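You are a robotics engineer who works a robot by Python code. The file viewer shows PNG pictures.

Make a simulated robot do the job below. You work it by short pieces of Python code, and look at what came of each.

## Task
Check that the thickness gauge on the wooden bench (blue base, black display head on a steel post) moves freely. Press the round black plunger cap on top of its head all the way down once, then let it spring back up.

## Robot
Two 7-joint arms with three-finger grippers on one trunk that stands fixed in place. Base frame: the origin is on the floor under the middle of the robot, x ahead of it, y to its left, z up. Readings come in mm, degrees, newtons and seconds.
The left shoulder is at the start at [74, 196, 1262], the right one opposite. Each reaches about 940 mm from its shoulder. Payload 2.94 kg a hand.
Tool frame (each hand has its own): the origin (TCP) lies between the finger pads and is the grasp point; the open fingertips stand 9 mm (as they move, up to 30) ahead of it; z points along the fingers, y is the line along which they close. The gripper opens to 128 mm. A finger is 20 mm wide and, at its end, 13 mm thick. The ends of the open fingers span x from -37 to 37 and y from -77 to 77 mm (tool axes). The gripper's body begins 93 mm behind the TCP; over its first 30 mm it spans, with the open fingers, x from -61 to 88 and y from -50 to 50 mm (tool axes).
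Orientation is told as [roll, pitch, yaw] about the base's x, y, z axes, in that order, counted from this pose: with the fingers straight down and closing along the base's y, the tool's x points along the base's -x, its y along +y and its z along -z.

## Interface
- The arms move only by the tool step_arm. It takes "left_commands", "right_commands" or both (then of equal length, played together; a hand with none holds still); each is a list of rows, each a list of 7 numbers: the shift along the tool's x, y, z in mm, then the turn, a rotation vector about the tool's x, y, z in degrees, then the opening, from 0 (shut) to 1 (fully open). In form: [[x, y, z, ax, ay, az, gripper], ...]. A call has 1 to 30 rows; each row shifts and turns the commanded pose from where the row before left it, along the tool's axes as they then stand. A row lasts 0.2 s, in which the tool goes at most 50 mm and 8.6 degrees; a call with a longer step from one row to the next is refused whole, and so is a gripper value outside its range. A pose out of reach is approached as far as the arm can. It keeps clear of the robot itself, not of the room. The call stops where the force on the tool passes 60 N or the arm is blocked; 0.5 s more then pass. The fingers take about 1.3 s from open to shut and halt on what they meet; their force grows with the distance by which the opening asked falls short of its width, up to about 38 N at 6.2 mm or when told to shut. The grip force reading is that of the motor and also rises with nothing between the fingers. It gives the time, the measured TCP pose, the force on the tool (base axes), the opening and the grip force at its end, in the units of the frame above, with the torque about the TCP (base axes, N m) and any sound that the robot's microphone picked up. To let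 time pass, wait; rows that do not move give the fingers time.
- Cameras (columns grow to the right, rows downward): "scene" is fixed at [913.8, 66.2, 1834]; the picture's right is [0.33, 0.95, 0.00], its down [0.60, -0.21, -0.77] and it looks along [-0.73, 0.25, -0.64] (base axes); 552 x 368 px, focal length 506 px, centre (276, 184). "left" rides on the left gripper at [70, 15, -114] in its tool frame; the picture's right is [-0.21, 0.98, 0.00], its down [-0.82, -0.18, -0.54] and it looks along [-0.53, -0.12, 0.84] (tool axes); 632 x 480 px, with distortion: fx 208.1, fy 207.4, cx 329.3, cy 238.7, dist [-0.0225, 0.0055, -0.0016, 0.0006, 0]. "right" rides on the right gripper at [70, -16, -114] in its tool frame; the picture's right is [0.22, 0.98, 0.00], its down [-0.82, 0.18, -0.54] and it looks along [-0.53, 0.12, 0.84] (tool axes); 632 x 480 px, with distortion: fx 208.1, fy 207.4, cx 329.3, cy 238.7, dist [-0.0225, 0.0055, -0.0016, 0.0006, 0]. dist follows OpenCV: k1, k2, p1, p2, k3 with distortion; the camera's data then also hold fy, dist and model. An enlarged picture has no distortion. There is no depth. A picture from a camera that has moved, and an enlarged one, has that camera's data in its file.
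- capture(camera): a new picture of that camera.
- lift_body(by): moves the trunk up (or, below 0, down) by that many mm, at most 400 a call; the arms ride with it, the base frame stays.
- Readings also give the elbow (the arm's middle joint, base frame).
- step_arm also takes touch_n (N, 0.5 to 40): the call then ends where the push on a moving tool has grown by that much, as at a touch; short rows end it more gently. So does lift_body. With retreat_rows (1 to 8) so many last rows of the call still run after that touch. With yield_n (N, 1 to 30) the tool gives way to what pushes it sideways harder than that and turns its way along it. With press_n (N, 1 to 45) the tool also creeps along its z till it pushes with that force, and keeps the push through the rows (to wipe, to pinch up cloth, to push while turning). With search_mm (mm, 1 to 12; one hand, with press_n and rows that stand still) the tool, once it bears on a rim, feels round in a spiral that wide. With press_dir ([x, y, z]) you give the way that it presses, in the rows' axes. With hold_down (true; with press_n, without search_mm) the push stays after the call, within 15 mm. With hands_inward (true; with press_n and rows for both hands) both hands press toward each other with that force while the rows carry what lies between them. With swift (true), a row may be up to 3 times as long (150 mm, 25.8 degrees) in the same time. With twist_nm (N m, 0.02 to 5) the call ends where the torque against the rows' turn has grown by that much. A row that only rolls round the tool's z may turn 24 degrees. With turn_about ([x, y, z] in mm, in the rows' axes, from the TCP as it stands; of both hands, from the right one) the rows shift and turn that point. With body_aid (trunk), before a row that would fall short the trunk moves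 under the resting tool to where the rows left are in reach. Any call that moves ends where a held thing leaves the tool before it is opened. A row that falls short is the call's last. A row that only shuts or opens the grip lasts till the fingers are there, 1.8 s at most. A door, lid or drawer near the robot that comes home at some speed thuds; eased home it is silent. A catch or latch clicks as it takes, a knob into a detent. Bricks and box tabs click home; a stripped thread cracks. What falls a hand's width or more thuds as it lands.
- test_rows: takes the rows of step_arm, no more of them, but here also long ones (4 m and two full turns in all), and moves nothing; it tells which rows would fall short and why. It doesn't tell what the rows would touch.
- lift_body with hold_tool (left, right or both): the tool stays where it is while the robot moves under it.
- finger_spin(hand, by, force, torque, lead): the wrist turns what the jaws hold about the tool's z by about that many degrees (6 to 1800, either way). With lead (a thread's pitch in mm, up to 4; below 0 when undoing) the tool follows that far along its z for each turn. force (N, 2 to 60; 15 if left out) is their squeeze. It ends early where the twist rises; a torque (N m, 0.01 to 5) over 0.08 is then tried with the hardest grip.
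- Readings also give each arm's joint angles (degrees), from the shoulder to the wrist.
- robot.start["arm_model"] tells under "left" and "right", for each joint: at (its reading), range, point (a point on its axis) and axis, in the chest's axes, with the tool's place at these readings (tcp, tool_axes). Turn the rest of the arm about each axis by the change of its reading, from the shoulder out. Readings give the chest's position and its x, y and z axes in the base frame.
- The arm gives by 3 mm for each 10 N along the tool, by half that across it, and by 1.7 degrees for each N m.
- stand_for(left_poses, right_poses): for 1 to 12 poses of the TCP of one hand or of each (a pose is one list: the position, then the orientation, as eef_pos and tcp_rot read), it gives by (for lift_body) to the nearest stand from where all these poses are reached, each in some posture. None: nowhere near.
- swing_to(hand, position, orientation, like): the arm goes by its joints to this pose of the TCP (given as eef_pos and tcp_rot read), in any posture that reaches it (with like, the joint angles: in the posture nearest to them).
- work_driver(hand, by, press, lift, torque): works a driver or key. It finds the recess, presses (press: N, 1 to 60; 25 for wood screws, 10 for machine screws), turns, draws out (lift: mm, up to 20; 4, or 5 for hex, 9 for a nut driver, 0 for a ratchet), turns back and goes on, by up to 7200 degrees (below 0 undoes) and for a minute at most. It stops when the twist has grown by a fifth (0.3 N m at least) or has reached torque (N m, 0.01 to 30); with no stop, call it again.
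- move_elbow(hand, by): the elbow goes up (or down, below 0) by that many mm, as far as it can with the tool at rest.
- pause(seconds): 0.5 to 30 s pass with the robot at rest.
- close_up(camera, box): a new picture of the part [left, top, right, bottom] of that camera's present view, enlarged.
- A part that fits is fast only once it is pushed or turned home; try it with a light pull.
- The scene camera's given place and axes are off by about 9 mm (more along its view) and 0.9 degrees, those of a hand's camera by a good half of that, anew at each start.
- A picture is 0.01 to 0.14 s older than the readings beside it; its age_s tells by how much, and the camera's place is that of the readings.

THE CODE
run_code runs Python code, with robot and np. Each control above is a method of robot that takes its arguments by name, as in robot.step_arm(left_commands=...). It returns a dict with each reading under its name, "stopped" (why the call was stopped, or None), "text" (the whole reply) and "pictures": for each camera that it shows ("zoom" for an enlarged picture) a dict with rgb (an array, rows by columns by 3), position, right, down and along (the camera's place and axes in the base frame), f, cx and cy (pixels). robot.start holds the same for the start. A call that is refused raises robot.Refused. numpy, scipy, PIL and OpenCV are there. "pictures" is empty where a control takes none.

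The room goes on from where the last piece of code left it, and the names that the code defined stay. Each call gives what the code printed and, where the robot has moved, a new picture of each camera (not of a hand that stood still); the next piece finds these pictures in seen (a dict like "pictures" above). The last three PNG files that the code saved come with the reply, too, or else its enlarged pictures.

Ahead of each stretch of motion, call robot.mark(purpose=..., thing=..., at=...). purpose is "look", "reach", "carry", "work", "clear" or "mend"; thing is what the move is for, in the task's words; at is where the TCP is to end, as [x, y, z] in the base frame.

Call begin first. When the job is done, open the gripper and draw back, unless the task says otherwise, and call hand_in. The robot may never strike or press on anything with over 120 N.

Request:
begin()

```text
The code runs in /workdir/runs/start0.
t: 0.0
left_eef_pos: [268.0, 315.7, 1465.2]
left_tcp_rot: [0.1, 0.0, 0.0]
left_contact_force: [0.6, 0.4, 0.8]
left_moment: [0.03, 0.01, 0.01]
left_grip_width: 128.3
left_finger_force: 0.1
left_joint angles: [57.3, 145.2, 1.7, 100.5, -28.8, 115.2, -154.9]
left_elbow: [-3.6, 423.5, 1533.4]
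right_eef_pos: [337.7, 6.6, 1453.5]
right_tcp_rot: [0.0, 0.0, -0.1]
right_contact_force: [-0.8, 0.3, -0.3]
right_moment: [0.0, 0.01, -0.01]
right_grip_width: 128.2
right_finger_force: 0.0
right_joint angles: [147.4, 52.9, -58.7, 96.2, -43.4, 115.2, -86.0]
right_elbow: [338.9, -289.6, 1527.7]
trunk travel left (down, up): [-472.0, 75.0]
chest position: [35.1, 0.7, 1267.1]
chest axes: [[0.9301, 0.0004, -0.3674], [-0.0004, 1.0, 0.0], [0.3674, 0.0002, 0.9301]]
at 0 s; pictures: scene, right, left
```

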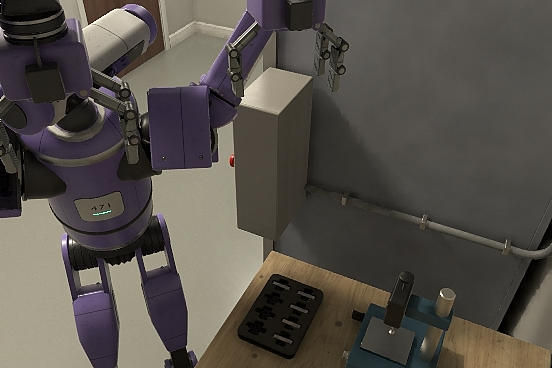

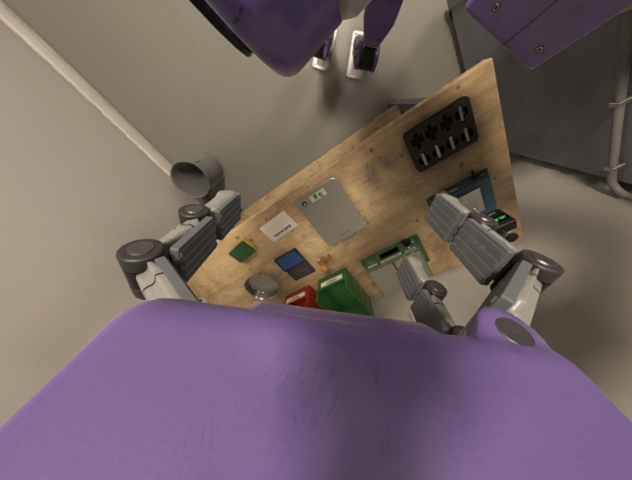

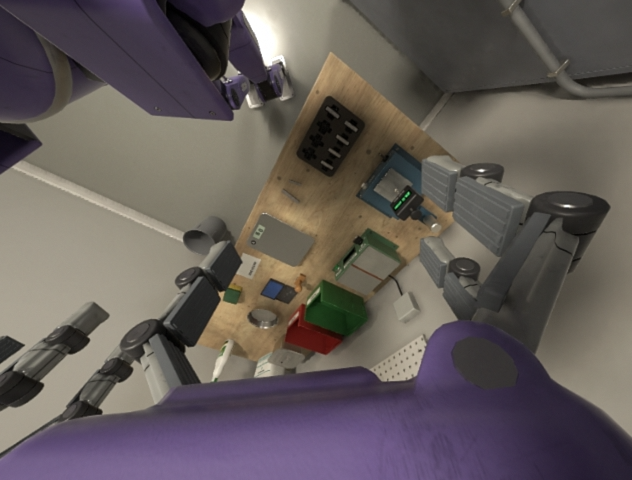

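```python
from PIL import Image
print(robot.start.keys())
for k,v in robot.start['pictures'].items():
    print(k,{a:b for a,b in v.items() if a!='rgb'})
zs=robot.close_up(camera='scene',box=[340,258,490,368])
zl=robot.close_up(camera='left',box=[350,140,460,240])
zr=robot.close_up(camera='right',box=[430,160,540,260])
for z in (zs,zl,zr):
    print({a:b for a,b in z['pictures']['zoom'].items() if a!='rgb'}, z['pictures']['zoom']['rgb'].shape)
print(robot.start['arm_model'])
```

```text
dict_keys(['stopped', 'text', 't', 'left_eef_pos', 'left_tcp_rot', 'left_contact_force', 'left_moment', 'left_grip_width', 'left_finger_force', 'left_joint angles', 'left_elbow', 'right_eef_pos', 'right_tcp_rot', 'right_contact_force', 'right_moment', 'right_grip_width', 'right_finger_force', 'right_joint angles', 'right_elbow', 'trunk travel left (down, up)', 'chest position', 'chest axes', 'pictures', 'arm_model'])
scene {'position': array([ 913.8,   66.2, 1834. ]), 'right': array([0.3264, 0.9452, 0.    ]), 'down': array([ 0.6013, -0.2077, -0.7716]), 'along': array([-0.7293,  0.2519, -0.6361]), 'f': 505.5, 'cx': 276.0, 'cy': 184.0, 'age_s': 0.11}
right {'position': array([ 267.7,   -8.9, 1568.1]), 'right': array([-2.172e-01,  9.761e-01, -8.000e-04]), 'down': array([0.8214, 0.1832, 0.5403]), 'along': array([ 0.5275,  0.1167, -0.8415]), 'f': 208.1, 'cx': 329.3, 'cy': 238.7, 'fy': 207.4, 'dist': array([-0.0225,  0.0055, -0.0016,  0.0006,  0.    ]), 'model': 'radial', 'age_s': 0.044}
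left {'position': array([ 197.1,  330.9, 1578.7]), 'right': array([ 2.132e-01,  9.770e-01, -3.000e-04]), 'down': array([ 0.8227, -0.1793,  0.5395]), 'along': array([ 0.527 , -0.1153, -0.842 ]), 'f': 208.1, 'cx': 329.3, 'cy': 238.7, 'fy': 207.4, 'dist': array([-0.0225,  0.0055, -0.0016,  0.0006,  0.    ]), 'model': 'radial', 'age_s': 0.038}
{'position': array([ 913.8,   66.2, 1834. ]), 'right': array([0.3264, 0.9452, 0.    ]), 'down': array([ 0.6013, -0.2077, -0.7716]), 'along': array([-0.7293,  0.2519, -0.6361]), 'f': 1691.2, 'cx': -189.0, 'cy': -247.6, 'age_s': 0.11} (368, 552, 3)
{'position': array([ 197.1,  330.9, 1578.7]), 'right': array([ 2.132e-01,  9.770e-01, -3.000e-04]), 'down': array([ 0.8227, -0.1793,  0.5395]), 'along': array([ 0.527 , -0.1153, -0.842 ]), 'f': 983.7, 'cx': -45.0, 'cy': 471.8, 'age_s': 0.038} (479, 632, 3)
{'position': array([ 267.7,   -8.9, 1568.1]), 'right': array([-2.172e-01,  9.761e-01, -8.000e-04]), 'down': array([0.8214, 0.1832, 0.5403]), 'along': array([ 0.5275,  0.1167, -0.8415]), 'f': 976.3, 'cx': -423.8, 'cy': 374.9, 'age_s': 0.044} (479, 632, 3)
{'left': {'at': [57.35, 145.24, 1.66, 100.5, -28.77, 115.16, -154.87], 'range': [[-66.0, 170.0], [-23.0, 147.0], [-147.0, 147.0], [2.0, 144.0], [-164.0, 164.0], [-115.0, 115.0], [-172.0, 172.0]], 'point': [[20.0, 125.6, 0.0], [38.2, 195.6, 9.5], [-18.5, 267.1, 69.6], [-134.5, 425.3, 235.2], [-82.3, 402.5, 331.6], [56.1, 314.8, 490.8], [76.4, 314.8, 439.7]], 'axis': [[0.0, -0.9553, -0.2955], [0.5396, -0.2488, 0.8043], [0.519, -0.654, -0.5504], [0.6783, 0.7069, -0.2003], [-0.606, 0.3841, -0.6966], [0.3946, 0.9055, 0.156], [-0.3675, 0.0, 0.93]], 'slides': [False, False, False, False, False, False, False], 'tcp': [143.6, 314.8, 269.5], 'tool_axes': [[-0.93, -0.0005, -0.3675], [-0.0004, 1.0, -0.0001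], [0.3675, 0.0, -0.93]]}, 'right': {'at': [147.41, 52.93, -58.68, 96.23, -43.41, 115.16, -85.96], 'range': [[-66.0, 170.0], [-23.0, 147.0], [-147.0, 147.0], [2.0, 144.0], [-164.0, 164.0], [-115.0, 115.0], [-172.0, 172.0]], 'point': [[20.0, -125.6, 0.0], [31.6, -186.8, 38.0], [79.4, -225.7, 128.1], [185.5, -289.2, 353.1], [175.3, -200.3, 420.3], [126.1, 6.0, 505.3], [146.3, 6.0, 454.2]], 'axis': [[0.0, -0.9553, 0.2955], [0.8425, -0.1592, -0.5146], [0.4372, -0.3559, 0.8259], [-0.8833, -0.3427, 0.3199], [-0.2156, 0.9029, 0.3719], [-0.9278, -0.0706, -0.3664], [0.3674, -0.0001, -0.9301]], 'slides': [False, False, False, False, False, False, False], 'tcp': [213.5, 6.0, 283.9], 'tool_axes': [[-0.9301, -0.0002, -0.3674], [-0.0001, 1.0, -0.0002], [0.3674, -0.0001, -0.9301]]}}
at 0 s; pictures: 002_zoom.png, 003_zoom.png, 004_zoom.png
```

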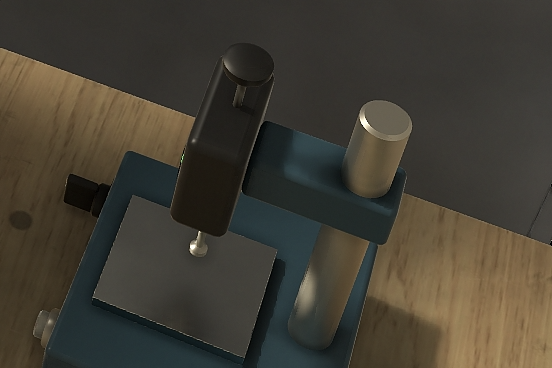

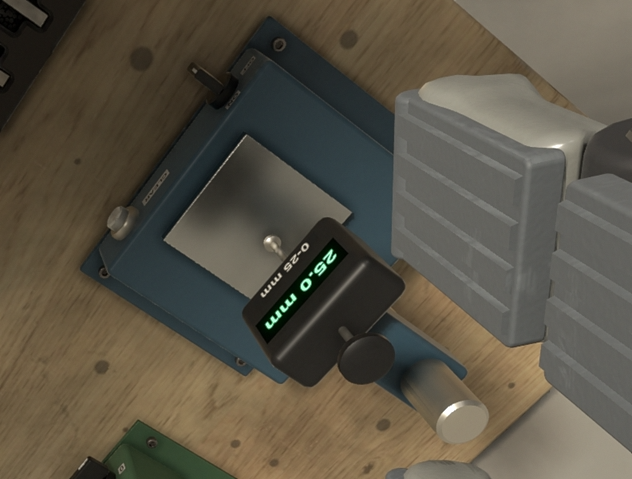

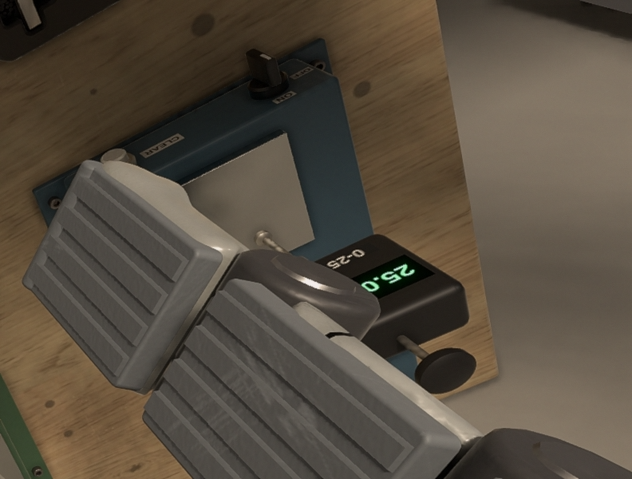

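```python
def ray(c,u,v):
    d=c['along']+c['right']*(u-c['cx'])/c['f']+c['down']*(v-c['cy'])/c.get('fy',c['f'])
    return np.array(c['position'],float),d/np.linalg.norm(d)
def tri(rs):
    A=np.zeros((3,3));b=np.zeros(3)
    for p,d in rs:
        M=np.eye(3)-np.outer(d,d);A+=M;b+=M@p
    x=np.linalg.solve(A,b)
    return x,[round(float(np.linalg.norm(np.cross(x-p,d))),1) for p,d in rs]
def proj(c,x):
    r=np.array(x)-c['position'];z=r@c['along']
    return c['cx']+c['f']*(r@c['right'])/z,c['cy']+c.get('fy',c['f'])*(r@c['down'])/z
S,L,R=[z['pictures']['zoom'] for z in (zs,zl,zr)]
pts={'cap':[(249,61),(367,359),(446,371)],'post':[(385,119),(462,422),None],'tip':[(198,249),(272,243),(262,237)],
 'anv1':[(132,196),(247,135),(286,131)],'anv2':[(92,298),(164,240),None],'anv3':[(277,250),(352,216),(314,239)]}
for k,p in pts.items():
    rs=[ray(c,*q) for c,q in zip((S,L,R),p) if q]
    print(k,tri(rs))
    if len(rs)==3: print('  LR',tri(rs[1:]),'SL',tri(rs[:2]),'SR',tri([rs[0],rs[2]]))
a=robot.close_up(camera='scene',box=[375,262,465,322])
b=robot.close_up(camera='left',box=[380,130,620,330])
c=robot.close_up(camera='scene',box=[200,0,380,120])
```

```text
cap (array([ 438.09398225,  477.04605096, 1149.44867389]), [6.0, 6.3, 7.0])
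  LR (array([ 434.43494471,  475.57904943, 1156.87637968]), [5.5, 5.5]) SL (array([ 442.51023993,  475.1123568 , 1150.41752488]), [4.6, 4.6]) SR (array([ 434.41410026,  479.11580028, 1143.8259279 ]), [5.1, 5.1])
post (array([ 493.25901961,  525.19329367, 1143.10979006]), [4.4, 4.4])
tip (array([438.6775779 , 475.95879153, 986.1663598 ]), [9.1, 6.0, 9.5])
  LR (array([ 432.77799559,  473.23251591, 1001.34146304]), [5.3, 5.3]) SL (array([443.35986878, 473.25292967, 984.69090762]), [5.7, 5.7]) SR (array([435.08070595, 477.97801264, 979.96486971]), [8.5, 8.5])
anv1 (array([377.12337569, 469.54227747, 959.96759039]), [10.0, 6.5, 9.6])
  LR (array([373.09988472, 468.2949033 , 974.12383185]), [5.6, 5.6]) SL (array([381.63558043, 467.01319462, 957.83903726]), [6.7, 6.7]) SR (array([373.17877544, 470.50373006, 954.5271205 ]), [9.0, 9.0])
anv2 (array([437.81756743, 411.30110603, 956.95319221]), [6.1, 6.1])
anv3 (array([440.62413302, 532.29590716, 961.4433509 ]), [9.4, 7.1, 10.4])
  LR (array([434.13245897, 527.56861387, 978.58490637]), [6.4, 6.4]) SL (array([445.97610507, 529.32567964, 961.02223796]), [6.1, 6.1]) SR (array([436.26454171, 535.62995676, 953.34889533]), [8.7, 8.7])
at 0 s; pictures: 005_zoom.png, 006_zoom.png, 007_zoom.png
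```

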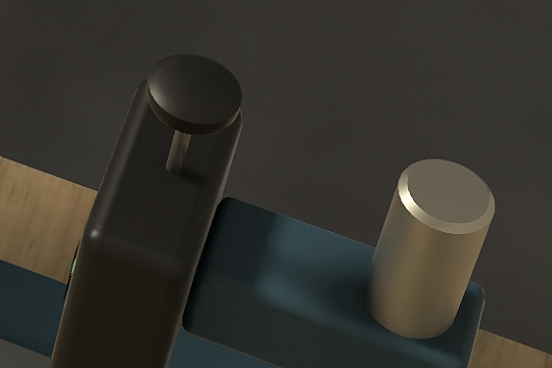

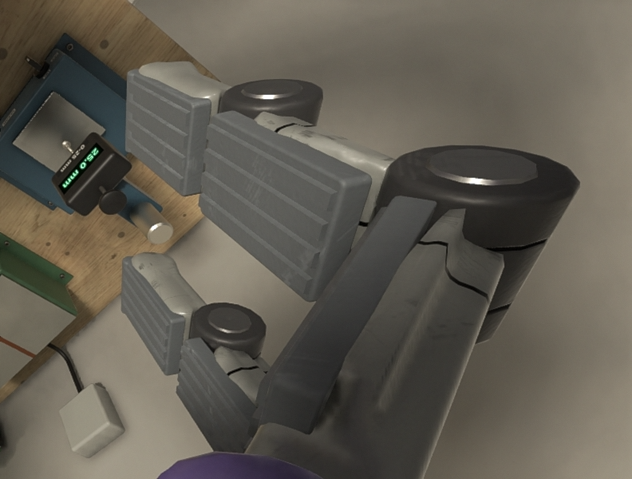

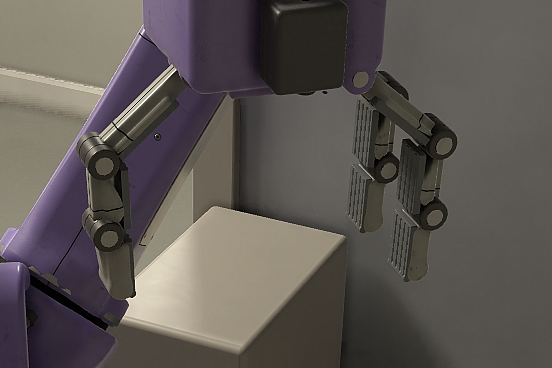

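```python
import cv2
from scipy.spatial.transform import Rotation as Ro
P0=robot.start['pictures']
def rayd(c,u,v):
    if 'dist' in c:
        K=np.array([[c['f'],0,c['cx']],[0,c['fy'],c['cy']],[0,0,1]])
        x,y=cv2.undistortPoints(np.array([[[u,v]]],float),K,np.array(c['dist']))[0,0]
        d=c['along']+c['right']*x+c['down']*y
        return np.array(c['position'],float),d/np.linalg.norm(d)
    return ray(c,u,v)
print('clamp3',tri([rayd(P0['scene'],508,246),rayd(P0['left'],559,69),rayd(P0['right'],615,168)]))
print('clamp2',tri([rayd(P0['scene'],425,221),rayd(P0['left'],513,5),rayd(P0['right'],620,102)]))
print('bench corner',tri([rayd(P0['scene'],273,251),rayd(P0['left'],331,52),rayd(P0['right'],492,58)]))
def onz(r,z):
    p,d=r;return p+d*(z-p[2])/d[2]
print('cab floor',onz(rayd(P0['left'],447,92),0),onz(rayd(P0['left'],345,0),0))
print('bench back',onz(rayd(P0['left'],455,220),910),onz(rayd(P0['left'],405,265),910))
R0=np.diag([-1.,1,-1])
def Rm(rpy): return Ro.from_euler('xyz',rpy,degrees=True).as_matrix()@R0
def rows_to(p0,Ra,p1,Rb,n,g0,g1,path=None,gn=None):
    rv=Ro.from_matrix(Ra.T@Rb).as_rotvec()
    rows=[];pp=np.array(p0,float);Rp=Ra
    for i in range(1,n+1):
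        t=i/n;s=0.5-0.5*np.cos(np.pi*t)
        p=path(s) if path else np.array(p0)+(np.array(p1)-p0)*s
        Rn=Ra@Ro.from_rotvec(rv*s).as_matrix()
        g=g0+(g1-g0)*min(1,i/(gn or n))
        rows.append([*map(float,Rp.T@(p-pp)),*map(float,Ro.from_matrix(Rp.T@Rn).as_rotvec(degrees=True)),float(g)])
        pp,Rp=p,Rn
    return rows
p0=np.array(robot.start['left_eef_pos']);Ra=Rm(robot.start['left_tcp_rot'])
for yaw in (0,20,41,-20):
    rows=rows_to(p0,Ra,[438,483,1225],Rm([0,0,yaw]),12,1,0)+[[0,0,80,0,0,0,0]]
    print(yaw,robot.test_rows(left_commands=rows))
print(robot.stand_for(left_poses=[[438,483,1225,0,0,20],[438,483,1145,0,0,20]]))
```

```text
clamp3 (array([236.59946736, 951.10121571, 866.54085771]), [8.7, 7.0, 10.5])
clamp2 (array([ 81.95477557, 798.83429362, 861.96327891]), [7.6, 8.4, 7.3])
bench corner (array([ 82.74710535, 354.85588423, 896.88178418]), [10.6, 4.8, 7.3])
cab floor [ 275.62030732 1065.97085239    0.        ] [-251.01293363  511.36796144    0.        ]
bench back [634.29670247 702.29604003 910.        ] [810.71681358 519.66363475 910.        ]
0 {'stopped': None, 'text': 'every row is in reach', 'every row is in reach': '', 'pictures': {}}
20 {'stopped': None, 'text': 'every row is in reach', 'every row is in reach': '', 'pictures': {}}
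41 {'stopped': None, 'text': 'every row is in reach', 'every row is in reach': '', 'pictures': {}}
-20 {'stopped': None, 'text': "left hand would fall short: row 9, 10, 11, 12, 13 (row 9: the arm would meet the robot's body; short by 38.0 mm and 2.0 degrees; another posture of the arm reaches the last pose; with body_aid the robot looks for a place from which the rows are in reach)", 'left hand would fall short': "row 9, 10, 11, 12, 13 (row 9: the arm would meet the robot's body; short by 38.0 mm and 2.0 degrees; another posture of the arm reaches the last pose; with body_aid the robot looks for a place from which the rows are in reach)", 'pictures': {}}
{'stopped': None, 'text': 'by: 0.0', 'by': 0.0, 'pictures': {}}
at 0 s; pictures: scene
```

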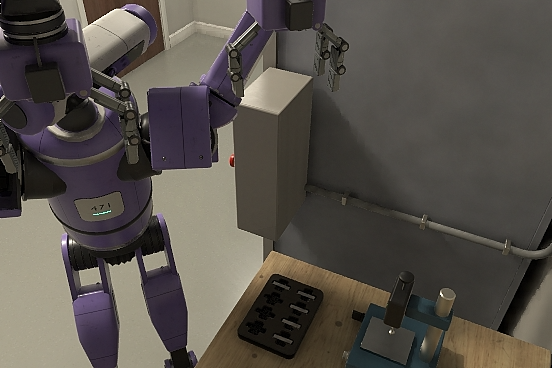

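```python
p1=np.array([434,482,1230.]);Rb=Rm([0,0,41])
pc=np.array([415,463,1370.])
path=lambda s:(1-s)**2*p0+2*s*(1-s)*pc+s*s*p1
rows=rows_to(p0,Ra,p1,Rb,14,1,0,path=path,gn=10)
print(np.round([np.linalg.norm(r[:3]) for r in rows],1))
t=robot.test_rows(left_commands=rows+[[0,0,85,0,0,0,0]]);print(t['text'])
if t['text'].startswith('every'):
    robot.mark(purpose='reach',thing='plunger cap of the thickness gauge',at=p1.tolist())
    r=robot.step_arm(left_commands=rows);print(r['text'])
    zs2=robot.close_up(camera='scene',box=[340,205,490,305])
    zl2=robot.close_up(camera='left',box=[240,160,400,280])
    zr2=robot.close_up(camera='right',box=[470,190,590,290])
```

```text
[ 5.7 16.6 25.9 32.9 37.2 38.9 38.2 35.9 32.3 27.9 22.8 17.  10.5  3.6]
every row is in reach
t: 3.3
left_eef_pos: [434.6, 481.0, 1229.2]
left_tcp_rot: [0.0, 0.0, 41.2]
left_contact_force: [0.8, -0.7, 0.2]
left_moment: [0.02, 0.01, -0.02]
left_grip_width: 0.0
left_finger_force: 0.0
left_joint angles: [42.3, 125.0, -18.8, 98.1, -57.2, 88.9, -130.5]
left_elbow: [97.0, 503.1, 1457.0]
right_eef_pos: [338.0, 6.7, 1453.4]
right_tcp_rot: [0.0, 0.0, -0.1]
right_contact_force: [0.0, 0.0, 0.1]
right_moment: [0.04, 0.02, 0.0]
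right_grip_width: 128.2
right_finger_force: 0.0
right_joint angles: [147.5, 52.9, -58.6, 96.2, -43.4, 115.2, -85.9]
right_elbow: [338.9, -289.6, 1527.7]
left joints allow a turn about the tool's z of: [40.0, -320.0]
trunk travel left (down, up): [-472.0, 75.0]
chest position: [35.5, 0.8, 1266.7]
chest axes: [[0.9297, 0.0, -0.3684], [0.0, 1.0, -0.0001], [0.3684, 0.0001, 0.9297]]
at 3 s; pictures: scene, left, 016_zoom.png, 017_zoom.png, 018_zoom.png
```

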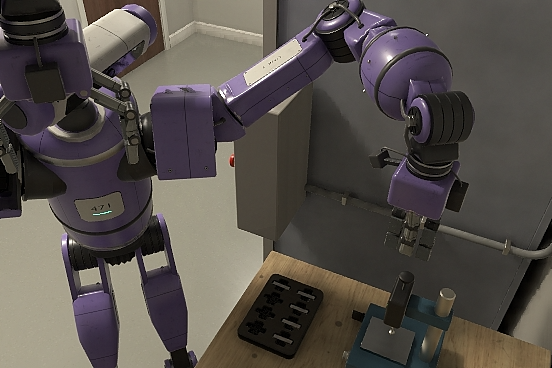

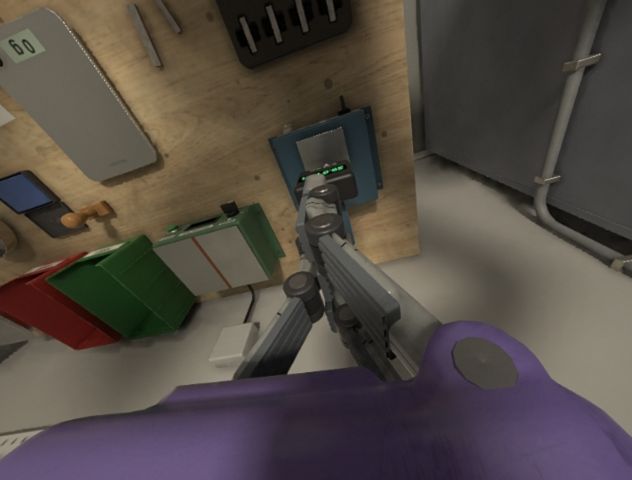

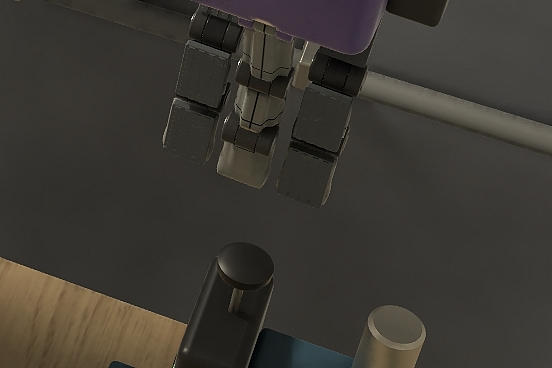

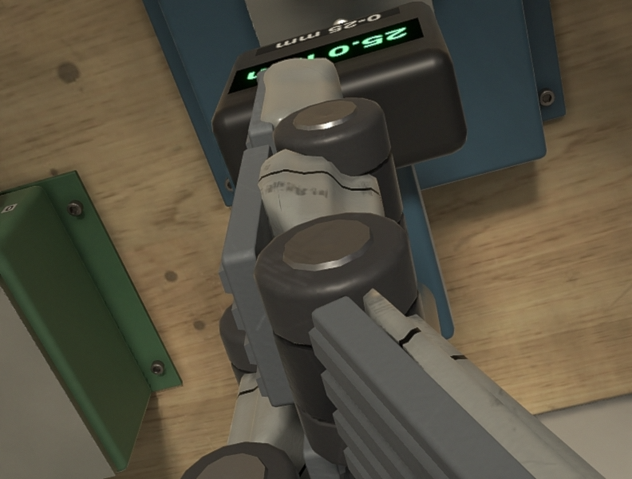

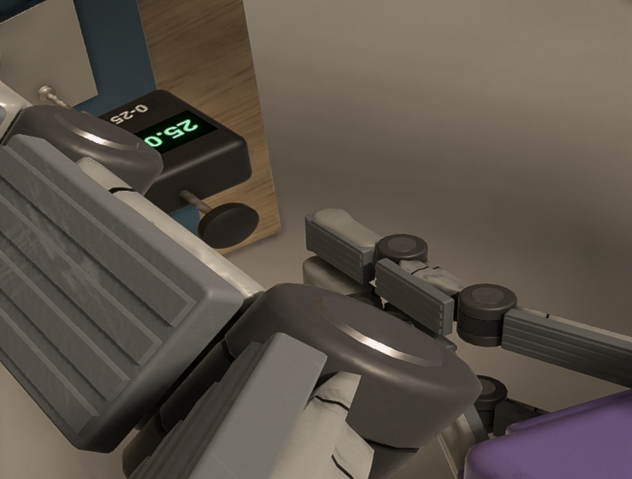

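```python
from PIL import ImageDraw
S3=robot.close_up(camera='scene',box=[365,232,457,293])['pictures']['zoom']
R3=robot.close_up(camera='right',box=[485,205,565,265])['pictures']['zoom']
L3=zl2['pictures']['zoom']
pt=np.array(r['left_eef_pos']);Rt=Rm(r['left_tcp_rot'])
def boxes(z=30):
    out=[]
    for (x0,x1,y0,y1) in ((-10,10,-13,0),(17,37,0,13),(-37,-17,0,13)):
        out.append([pt+Rt@np.array([x,y,z]) for x,y in ((x0,y0),(x1,y0),(x1,y1),(x0,y1),(x0,y0))])
    return out
cap=np.array([438,477,1149.5])
for n,c in (('s',S3),('r',R3),('l',L3)):
    k=2
    im=Image.fromarray(c['rgb']);im=im.resize((im.width*k,im.height*k),Image.LANCZOS).point(lambda v:255*(v/255)**0.7);d=ImageDraw.Draw(im)
    for bx in boxes(): d.line([tuple(k*np.array(proj(c,q))) for q in bx],fill='red')
    d.line([tuple(k*np.array(proj(c,cap+14*np.array([np.cos(a),np.sin(a),0])))) for a in np.linspace(0,2*np.pi,40)],fill='cyan')
    im.save(f'ov_{n}.png')
```

```text
at 5 s; pictures: ov_s.png, ov_r.png, ov_l.png
```

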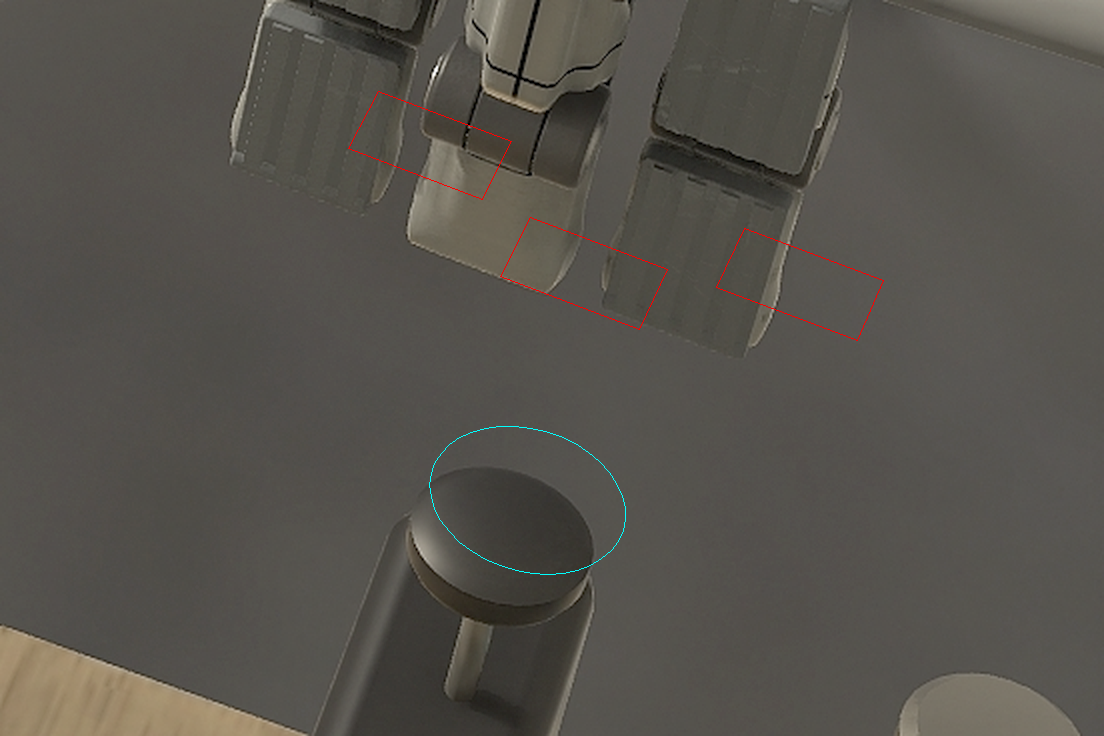

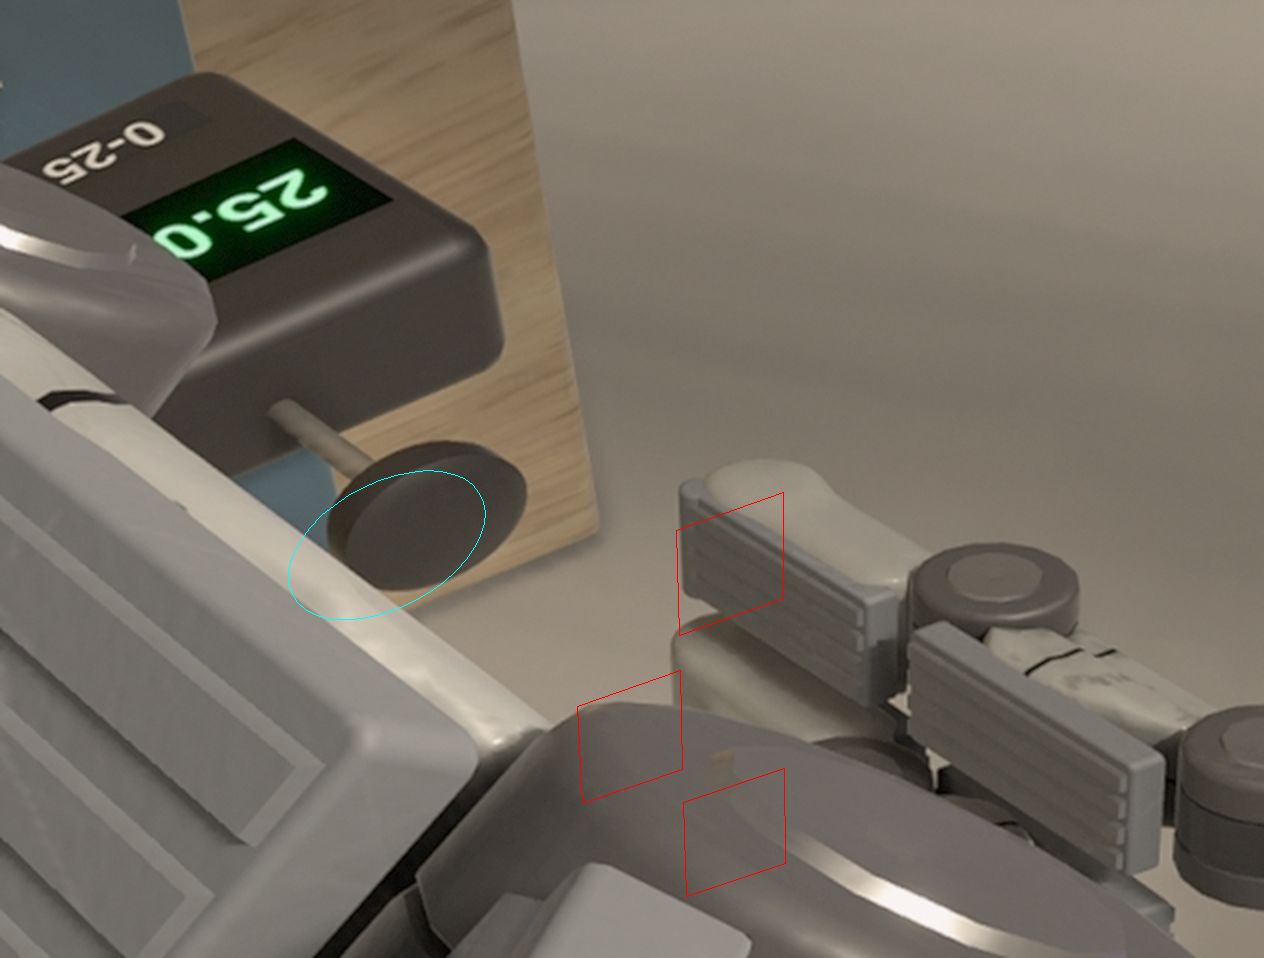

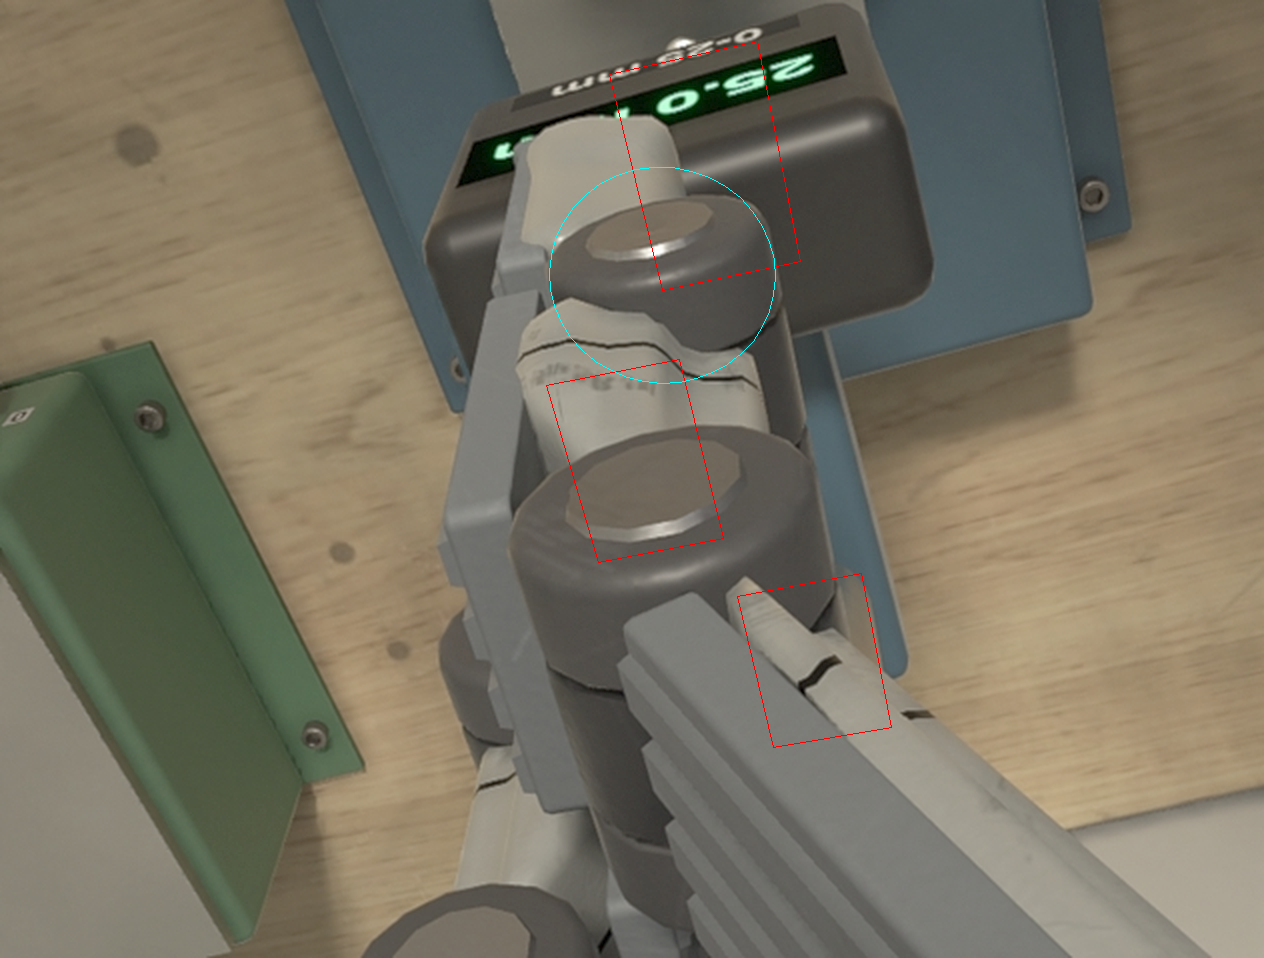

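```python
h=lambda c,u,v:ray(c,u/2,v/2)
T=lambda x:np.round(Rt.T@(x-pt),1)
for n,(a,b) in {'pad outer':((230,163),(682,485)),'pad inner':((368,215),(682,592)),'cap':((503,536),(436,520))}.items():
    x,e=tri([h(S3,*a),h(R3,*b)]);print(n,x.round(1),e,T(x))
# small bundle adjustment with camera mount errors
from scipy.optimize import least_squares
H=lambda u,v:(u/2,v/2)
obs={'cap':[('s',S3,H(503,536)),('r',R3,H(436,520)),('l',L,(367,360))],
 'padO':[('s',S3,H(230,163)),('r',R3,H(682,485)),('l',L3,H(517,145))],
 'padI':[('s',S3,H(368,215)),('r',R3,H(682,592))],
 'dispTL':[('r',R3,H(393,200)),('l',L3,H(847,72)),('l',L,(348,253))],
 'dispBL':[('r',R3,H(295,138)),('l',L3,H(835,37)),('l',L,(334,238))],
 'dispTR':[('l',L3,H(457,187)),('l',L,(267,343))],
 'stem':[('s',S3,H(460,693)),('r',R3,H(282,411)),('l',L,(343,331))],
 'tip':[('s',S,(198,249)),('l',L,(272,243)),('r',R,(262,237))],
 'post':[('s',S,(385,119)),('l',L,(462,422))],
 'anv1':[('s',S,(132,196)),('l',L,(247,135)),('r',R,(286,131))],
 'anv2':[('s',S,(92,298)),('l',L,(164,240))],
 'anv3':[('s',S,(277,250)),('l',L,(352,216)),('r',R,(314,239))]}
names=list(obs)
X0=np.concatenate([tri([ray(c,*q) for _,c,q in obs[n]])[0] for n in names])
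idx={'s':0,'l':1,'r':2}
def res(v):
    E=v[:18].reshape(3,6);X=v[18:].reshape(-1,3);o=[]
    for n,x in zip(names,X):
        for k,c,q in obs[n]:
            A=np.stack([c['right'],c['down'],c['along']]);e=E[idx[k]]
            y=Ro.from_rotvec(np.radians(e[3:])).apply(A@(x-c['position'])-e[:3])
            o+=[(c['cx']+c['f']*y[0]/y[2]-q[0])/1.5,(c['cy']+c['f']*y[1]/y[2]-q[1])/1.5]
    for e,s in zip(E,(1,.55,.55)): o+=list(e[:3]/(6*s))+list(e[3:]/(0.6*s))
    o.append(((Rt.T@(X[1]-pt))[0]-37)/1);o.append(((Rt.T@(X[2]-pt))[0]-17)/1)
    return np.array(o)
sol=least_squares(res,np.r_[np.zeros(18),X0]);print(sol.cost,sol.x[:18].reshape(3,6).round(2))
XX=dict(zip(names,sol.x[18:].reshape(-1,3)))
for n,x in XX.items():print(n,x.round(1),T(x))
```

```text
pad outer [ 400.4  443.5 1200.3] [4.7, 4.7] [50.5 -5.7 28.9]
pad inner [ 415.6  457.3 1199.8] [4.5, 4.5] [29.9 -5.3 29.4]
cap [ 434.7  479.2 1144.2] [5.7, 5.7] [ 1.1 -1.4 85. ]
11.932971372921918 [[ 4.48  7.41  6.45 -0.39 -0.73  0.4 ]
 [ 2.27 -4.85 -0.48  0.13 -0.36 -0.02]
 [-1.93  4.74 -3.11  0.39  0.4  -0.13]]
cap [ 444.3  487.6 1145.8] [-11.7  -1.4  83.4]
padO [ 409.8  452.9 1200.8] [37.2 -4.8 28.4]
padI [ 425.1  466.1 1200.7] [17.  -4.9 28.5]
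dispTL [ 409.9  495.2 1095.6] [  9.3  27.  133.6]
dispBL [ 410.1  495.4 1072.2] [  9.   26.9 157. ]
dispTR [ 453.3  452.5 1094.1] [  4.7 -33.7 135.1]
stem [ 444.7  487.3 1111.3] [-11.7  -1.9 117.9]
tip [444.5 486.9 981.4] [-11.3  -2.1 247.8]
post [ 495.1  538.1 1138.9] [-83.1   3.1  90.3]
anv1 [382.2 481.  954.2] [ 39.4  34.5 275. ]
anv2 [438.8 424.6 953.9] [ 34.  -45.2 275.3]
anv3 [446.5 543.9 956.6] [-50.4  39.5 272.6]
at 5 s; pictures: none, as the robot has not moved
```

```python
p2=pt+Rt@np.array([-12,0,48.])
robot.mark(purpose='reach',thing='plunger cap of the thickness gauge',at=p2.tolist())
r2=robot.step_arm(left_commands=[[-2,0,4,0,0,0,0],[-5,0,13,0,0,0,0],[-4,0,15,0,0,0,0],[-1,0,11,0,0,0,0],[0,0,5,0,0,0,0]])
print(r2['stopped'],r2['left_eef_pos'],r2['left_contact_force'])
if r2['stopped'] is None and np.linalg.norm(r2['left_contact_force'])<4:
    robot.mark(purpose='work',thing='plunger cap of the thickness gauge',at=(p2-[0,0,34]).tolist())
    r3=robot.step_arm(left_commands=[[0,0,d,0,0,0,0] for d in (4,5,5,5,4,4,3,2,1,1,0,0)],touch_n=12)
    print(r3['text'])
    robot.close_up(camera='scene',box=[340,258,490,358])
    robot.close_up(camera='left',box=[260,160,380,250])
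    robot.close_up(camera='right',box=[470,195,550,255])
```

```text
None [444.2, 487.7, 1183.0] [-0.4, 0.4, -0.1]
t: 9.4
left_eef_pos: [443.1, 487.7, 1152.3]
left_tcp_rot: [-0.2, -0.1, 41.2]
left_contact_force: [1.5, 0.4, 10.4]
left_mean force: [1.21, -0.27, 10.5]
left_moment: [0.02, 0.02, 0.0]
left_grip_width: 0.0
left_finger_force: 0.2
left_joint angles: [40.0, 121.2, -24.5, 101.5, -61.9, 79.7, -129.5]
left_elbow: [106.3, 517.7, 1436.8]
right_eef_pos: [336.8, 5.5, 1452.9]
right_tcp_rot: [0.0, 0.0, -0.1]
right_contact_force: [0.0, -0.1, 0.2]
right_mean force: [-0.05, -0.48, -0.37]
right_moment: [-0.01, -0.01, 0.0]
right_grip_width: 128.2
right_finger_force: 0.0
right_joint angles: [147.4, 52.9, -58.7, 96.2, -43.4, 115.2, -86.0]
right_elbow: [337.8, -288.5, 1528.8]
left joints allow a turn about the tool's z of: [40.0, -320.0]
trunk travel left (down, up): [-472.0, 75.0]
chest position: [35.0, -0.5, 1266.4]
chest axes: [[0.9299, 0.0002, -0.3678], [0.0, 1.0, 0.0006], [0.3678, -0.0005, 0.9299]]
at 10 s; pictures: scene, left, 024_zoom.png, 025_zoom.png, 026_zoom.png
```

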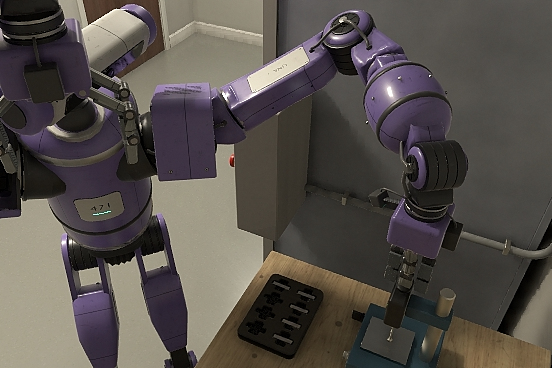

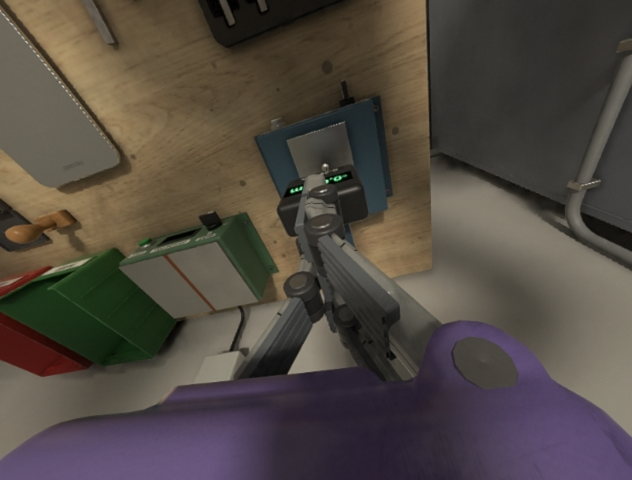

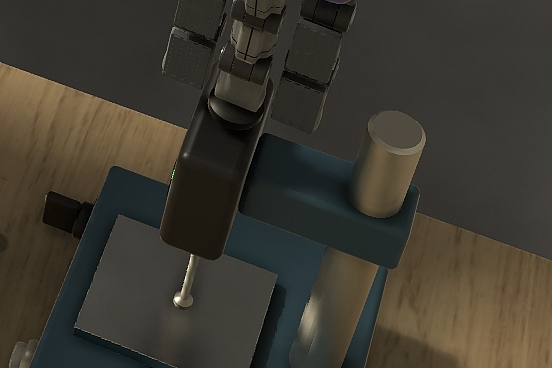

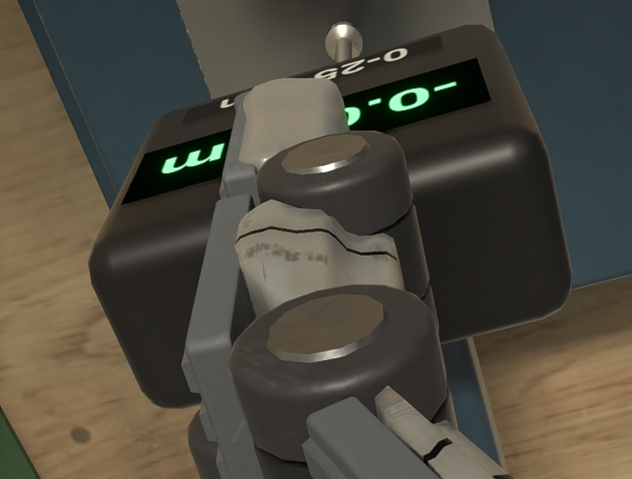

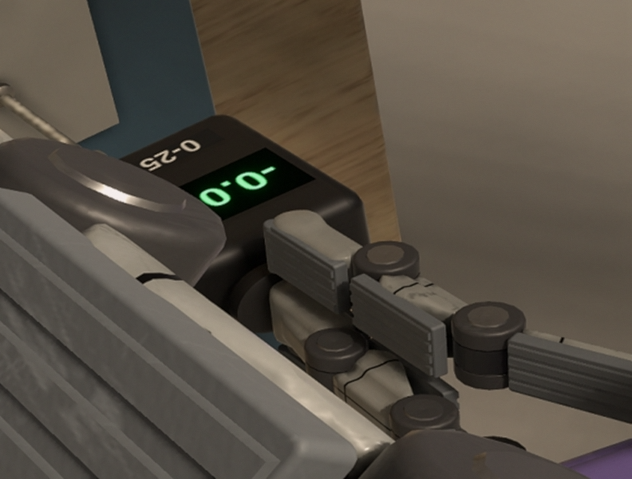

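```python
ds=[5,10,13,16,19,20,19,16,12,7,3];gs=[0,0,0,0,.17,.34,.5,.67,.84,1,1]
robot.mark(purpose='clear',thing='plunger cap of the thickness gauge',at=(p2+[0,0,sum(ds)-34]).tolist())
r4=robot.step_arm(left_commands=[[0,0,-d,0,0,0,g] for d,g in zip(ds,gs)])
print(r4['text'])
robot.close_up(camera='scene',box=[340,258,490,368])
robot.close_up(camera='left',box=[265,105,385,205])
robot.close_up(camera='right',box=[430,160,540,260])
```

```text
t: 12.1
left_eef_pos: [441.7, 489.0, 1288.5]
left_tcp_rot: [0.0, 0.1, 41.2]
left_contact_force: [-0.1, 0.7, -1.0]
left_moment: [-0.03, 0.02, 0.03]
left_grip_width: 127.7
left_finger_force: 0.0
left_joint angles: [32.9, 124.8, -3.4, 88.4, -56.6, 98.1, -132.7]
left_elbow: [109.4, 500.0, 1461.3]
right_eef_pos: [338.1, 6.2, 1451.3]
right_tcp_rot: [0.0, 0.0, -0.1]
right_contact_force: [-0.6, 0.0, -0.1]
right_moment: [-0.03, 0.03, -0.01]
right_grip_width: 128.2
right_finger_force: 0.0
right_joint angles: [147.4, 52.9, -58.6, 96.2, -43.4, 115.2, -85.9]
right_elbow: [335.6, -288.2, 1526.7]
left joints allow a turn about the tool's z of: [40.0, -320.0]
trunk travel left (down, up): [-472.0, 75.0]
chest position: [34.4, 0.5, 1268.0]
chest axes: [[0.9299, 0.0, -0.3677], [0.0, 1.0, 0.0], [0.3677, 0.0, 0.9299]]
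at 12 s; pictures: scene, left, 029_zoom.png, 030_zoom.png, 031_zoom.png
```

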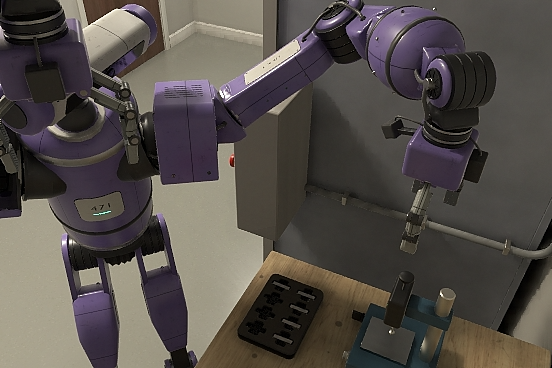

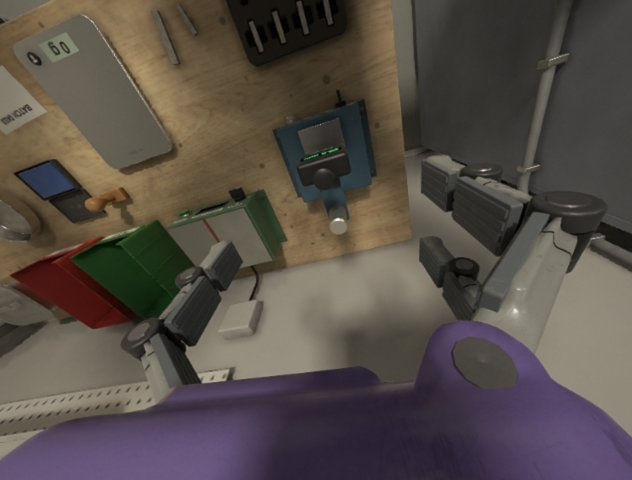

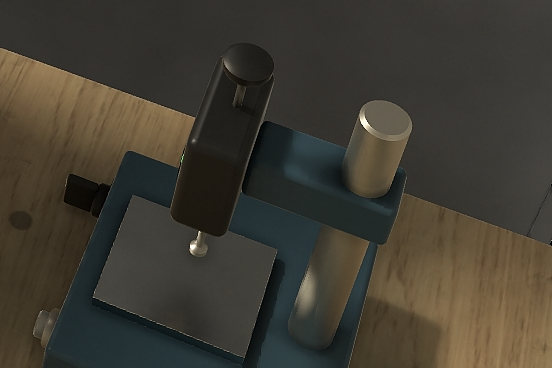

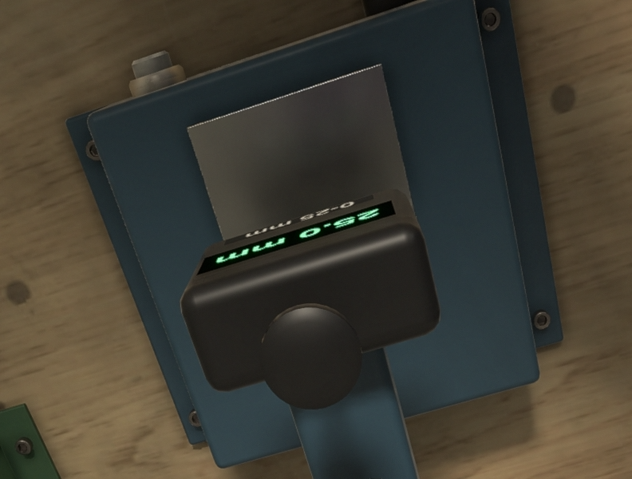

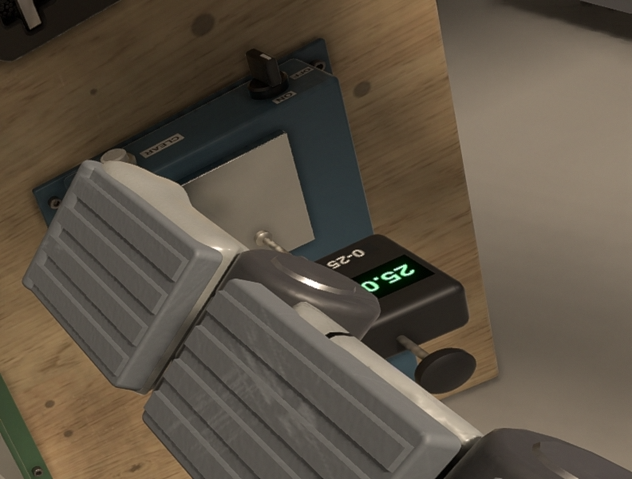

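Request:
hand_in()

```text
Handed in.
```

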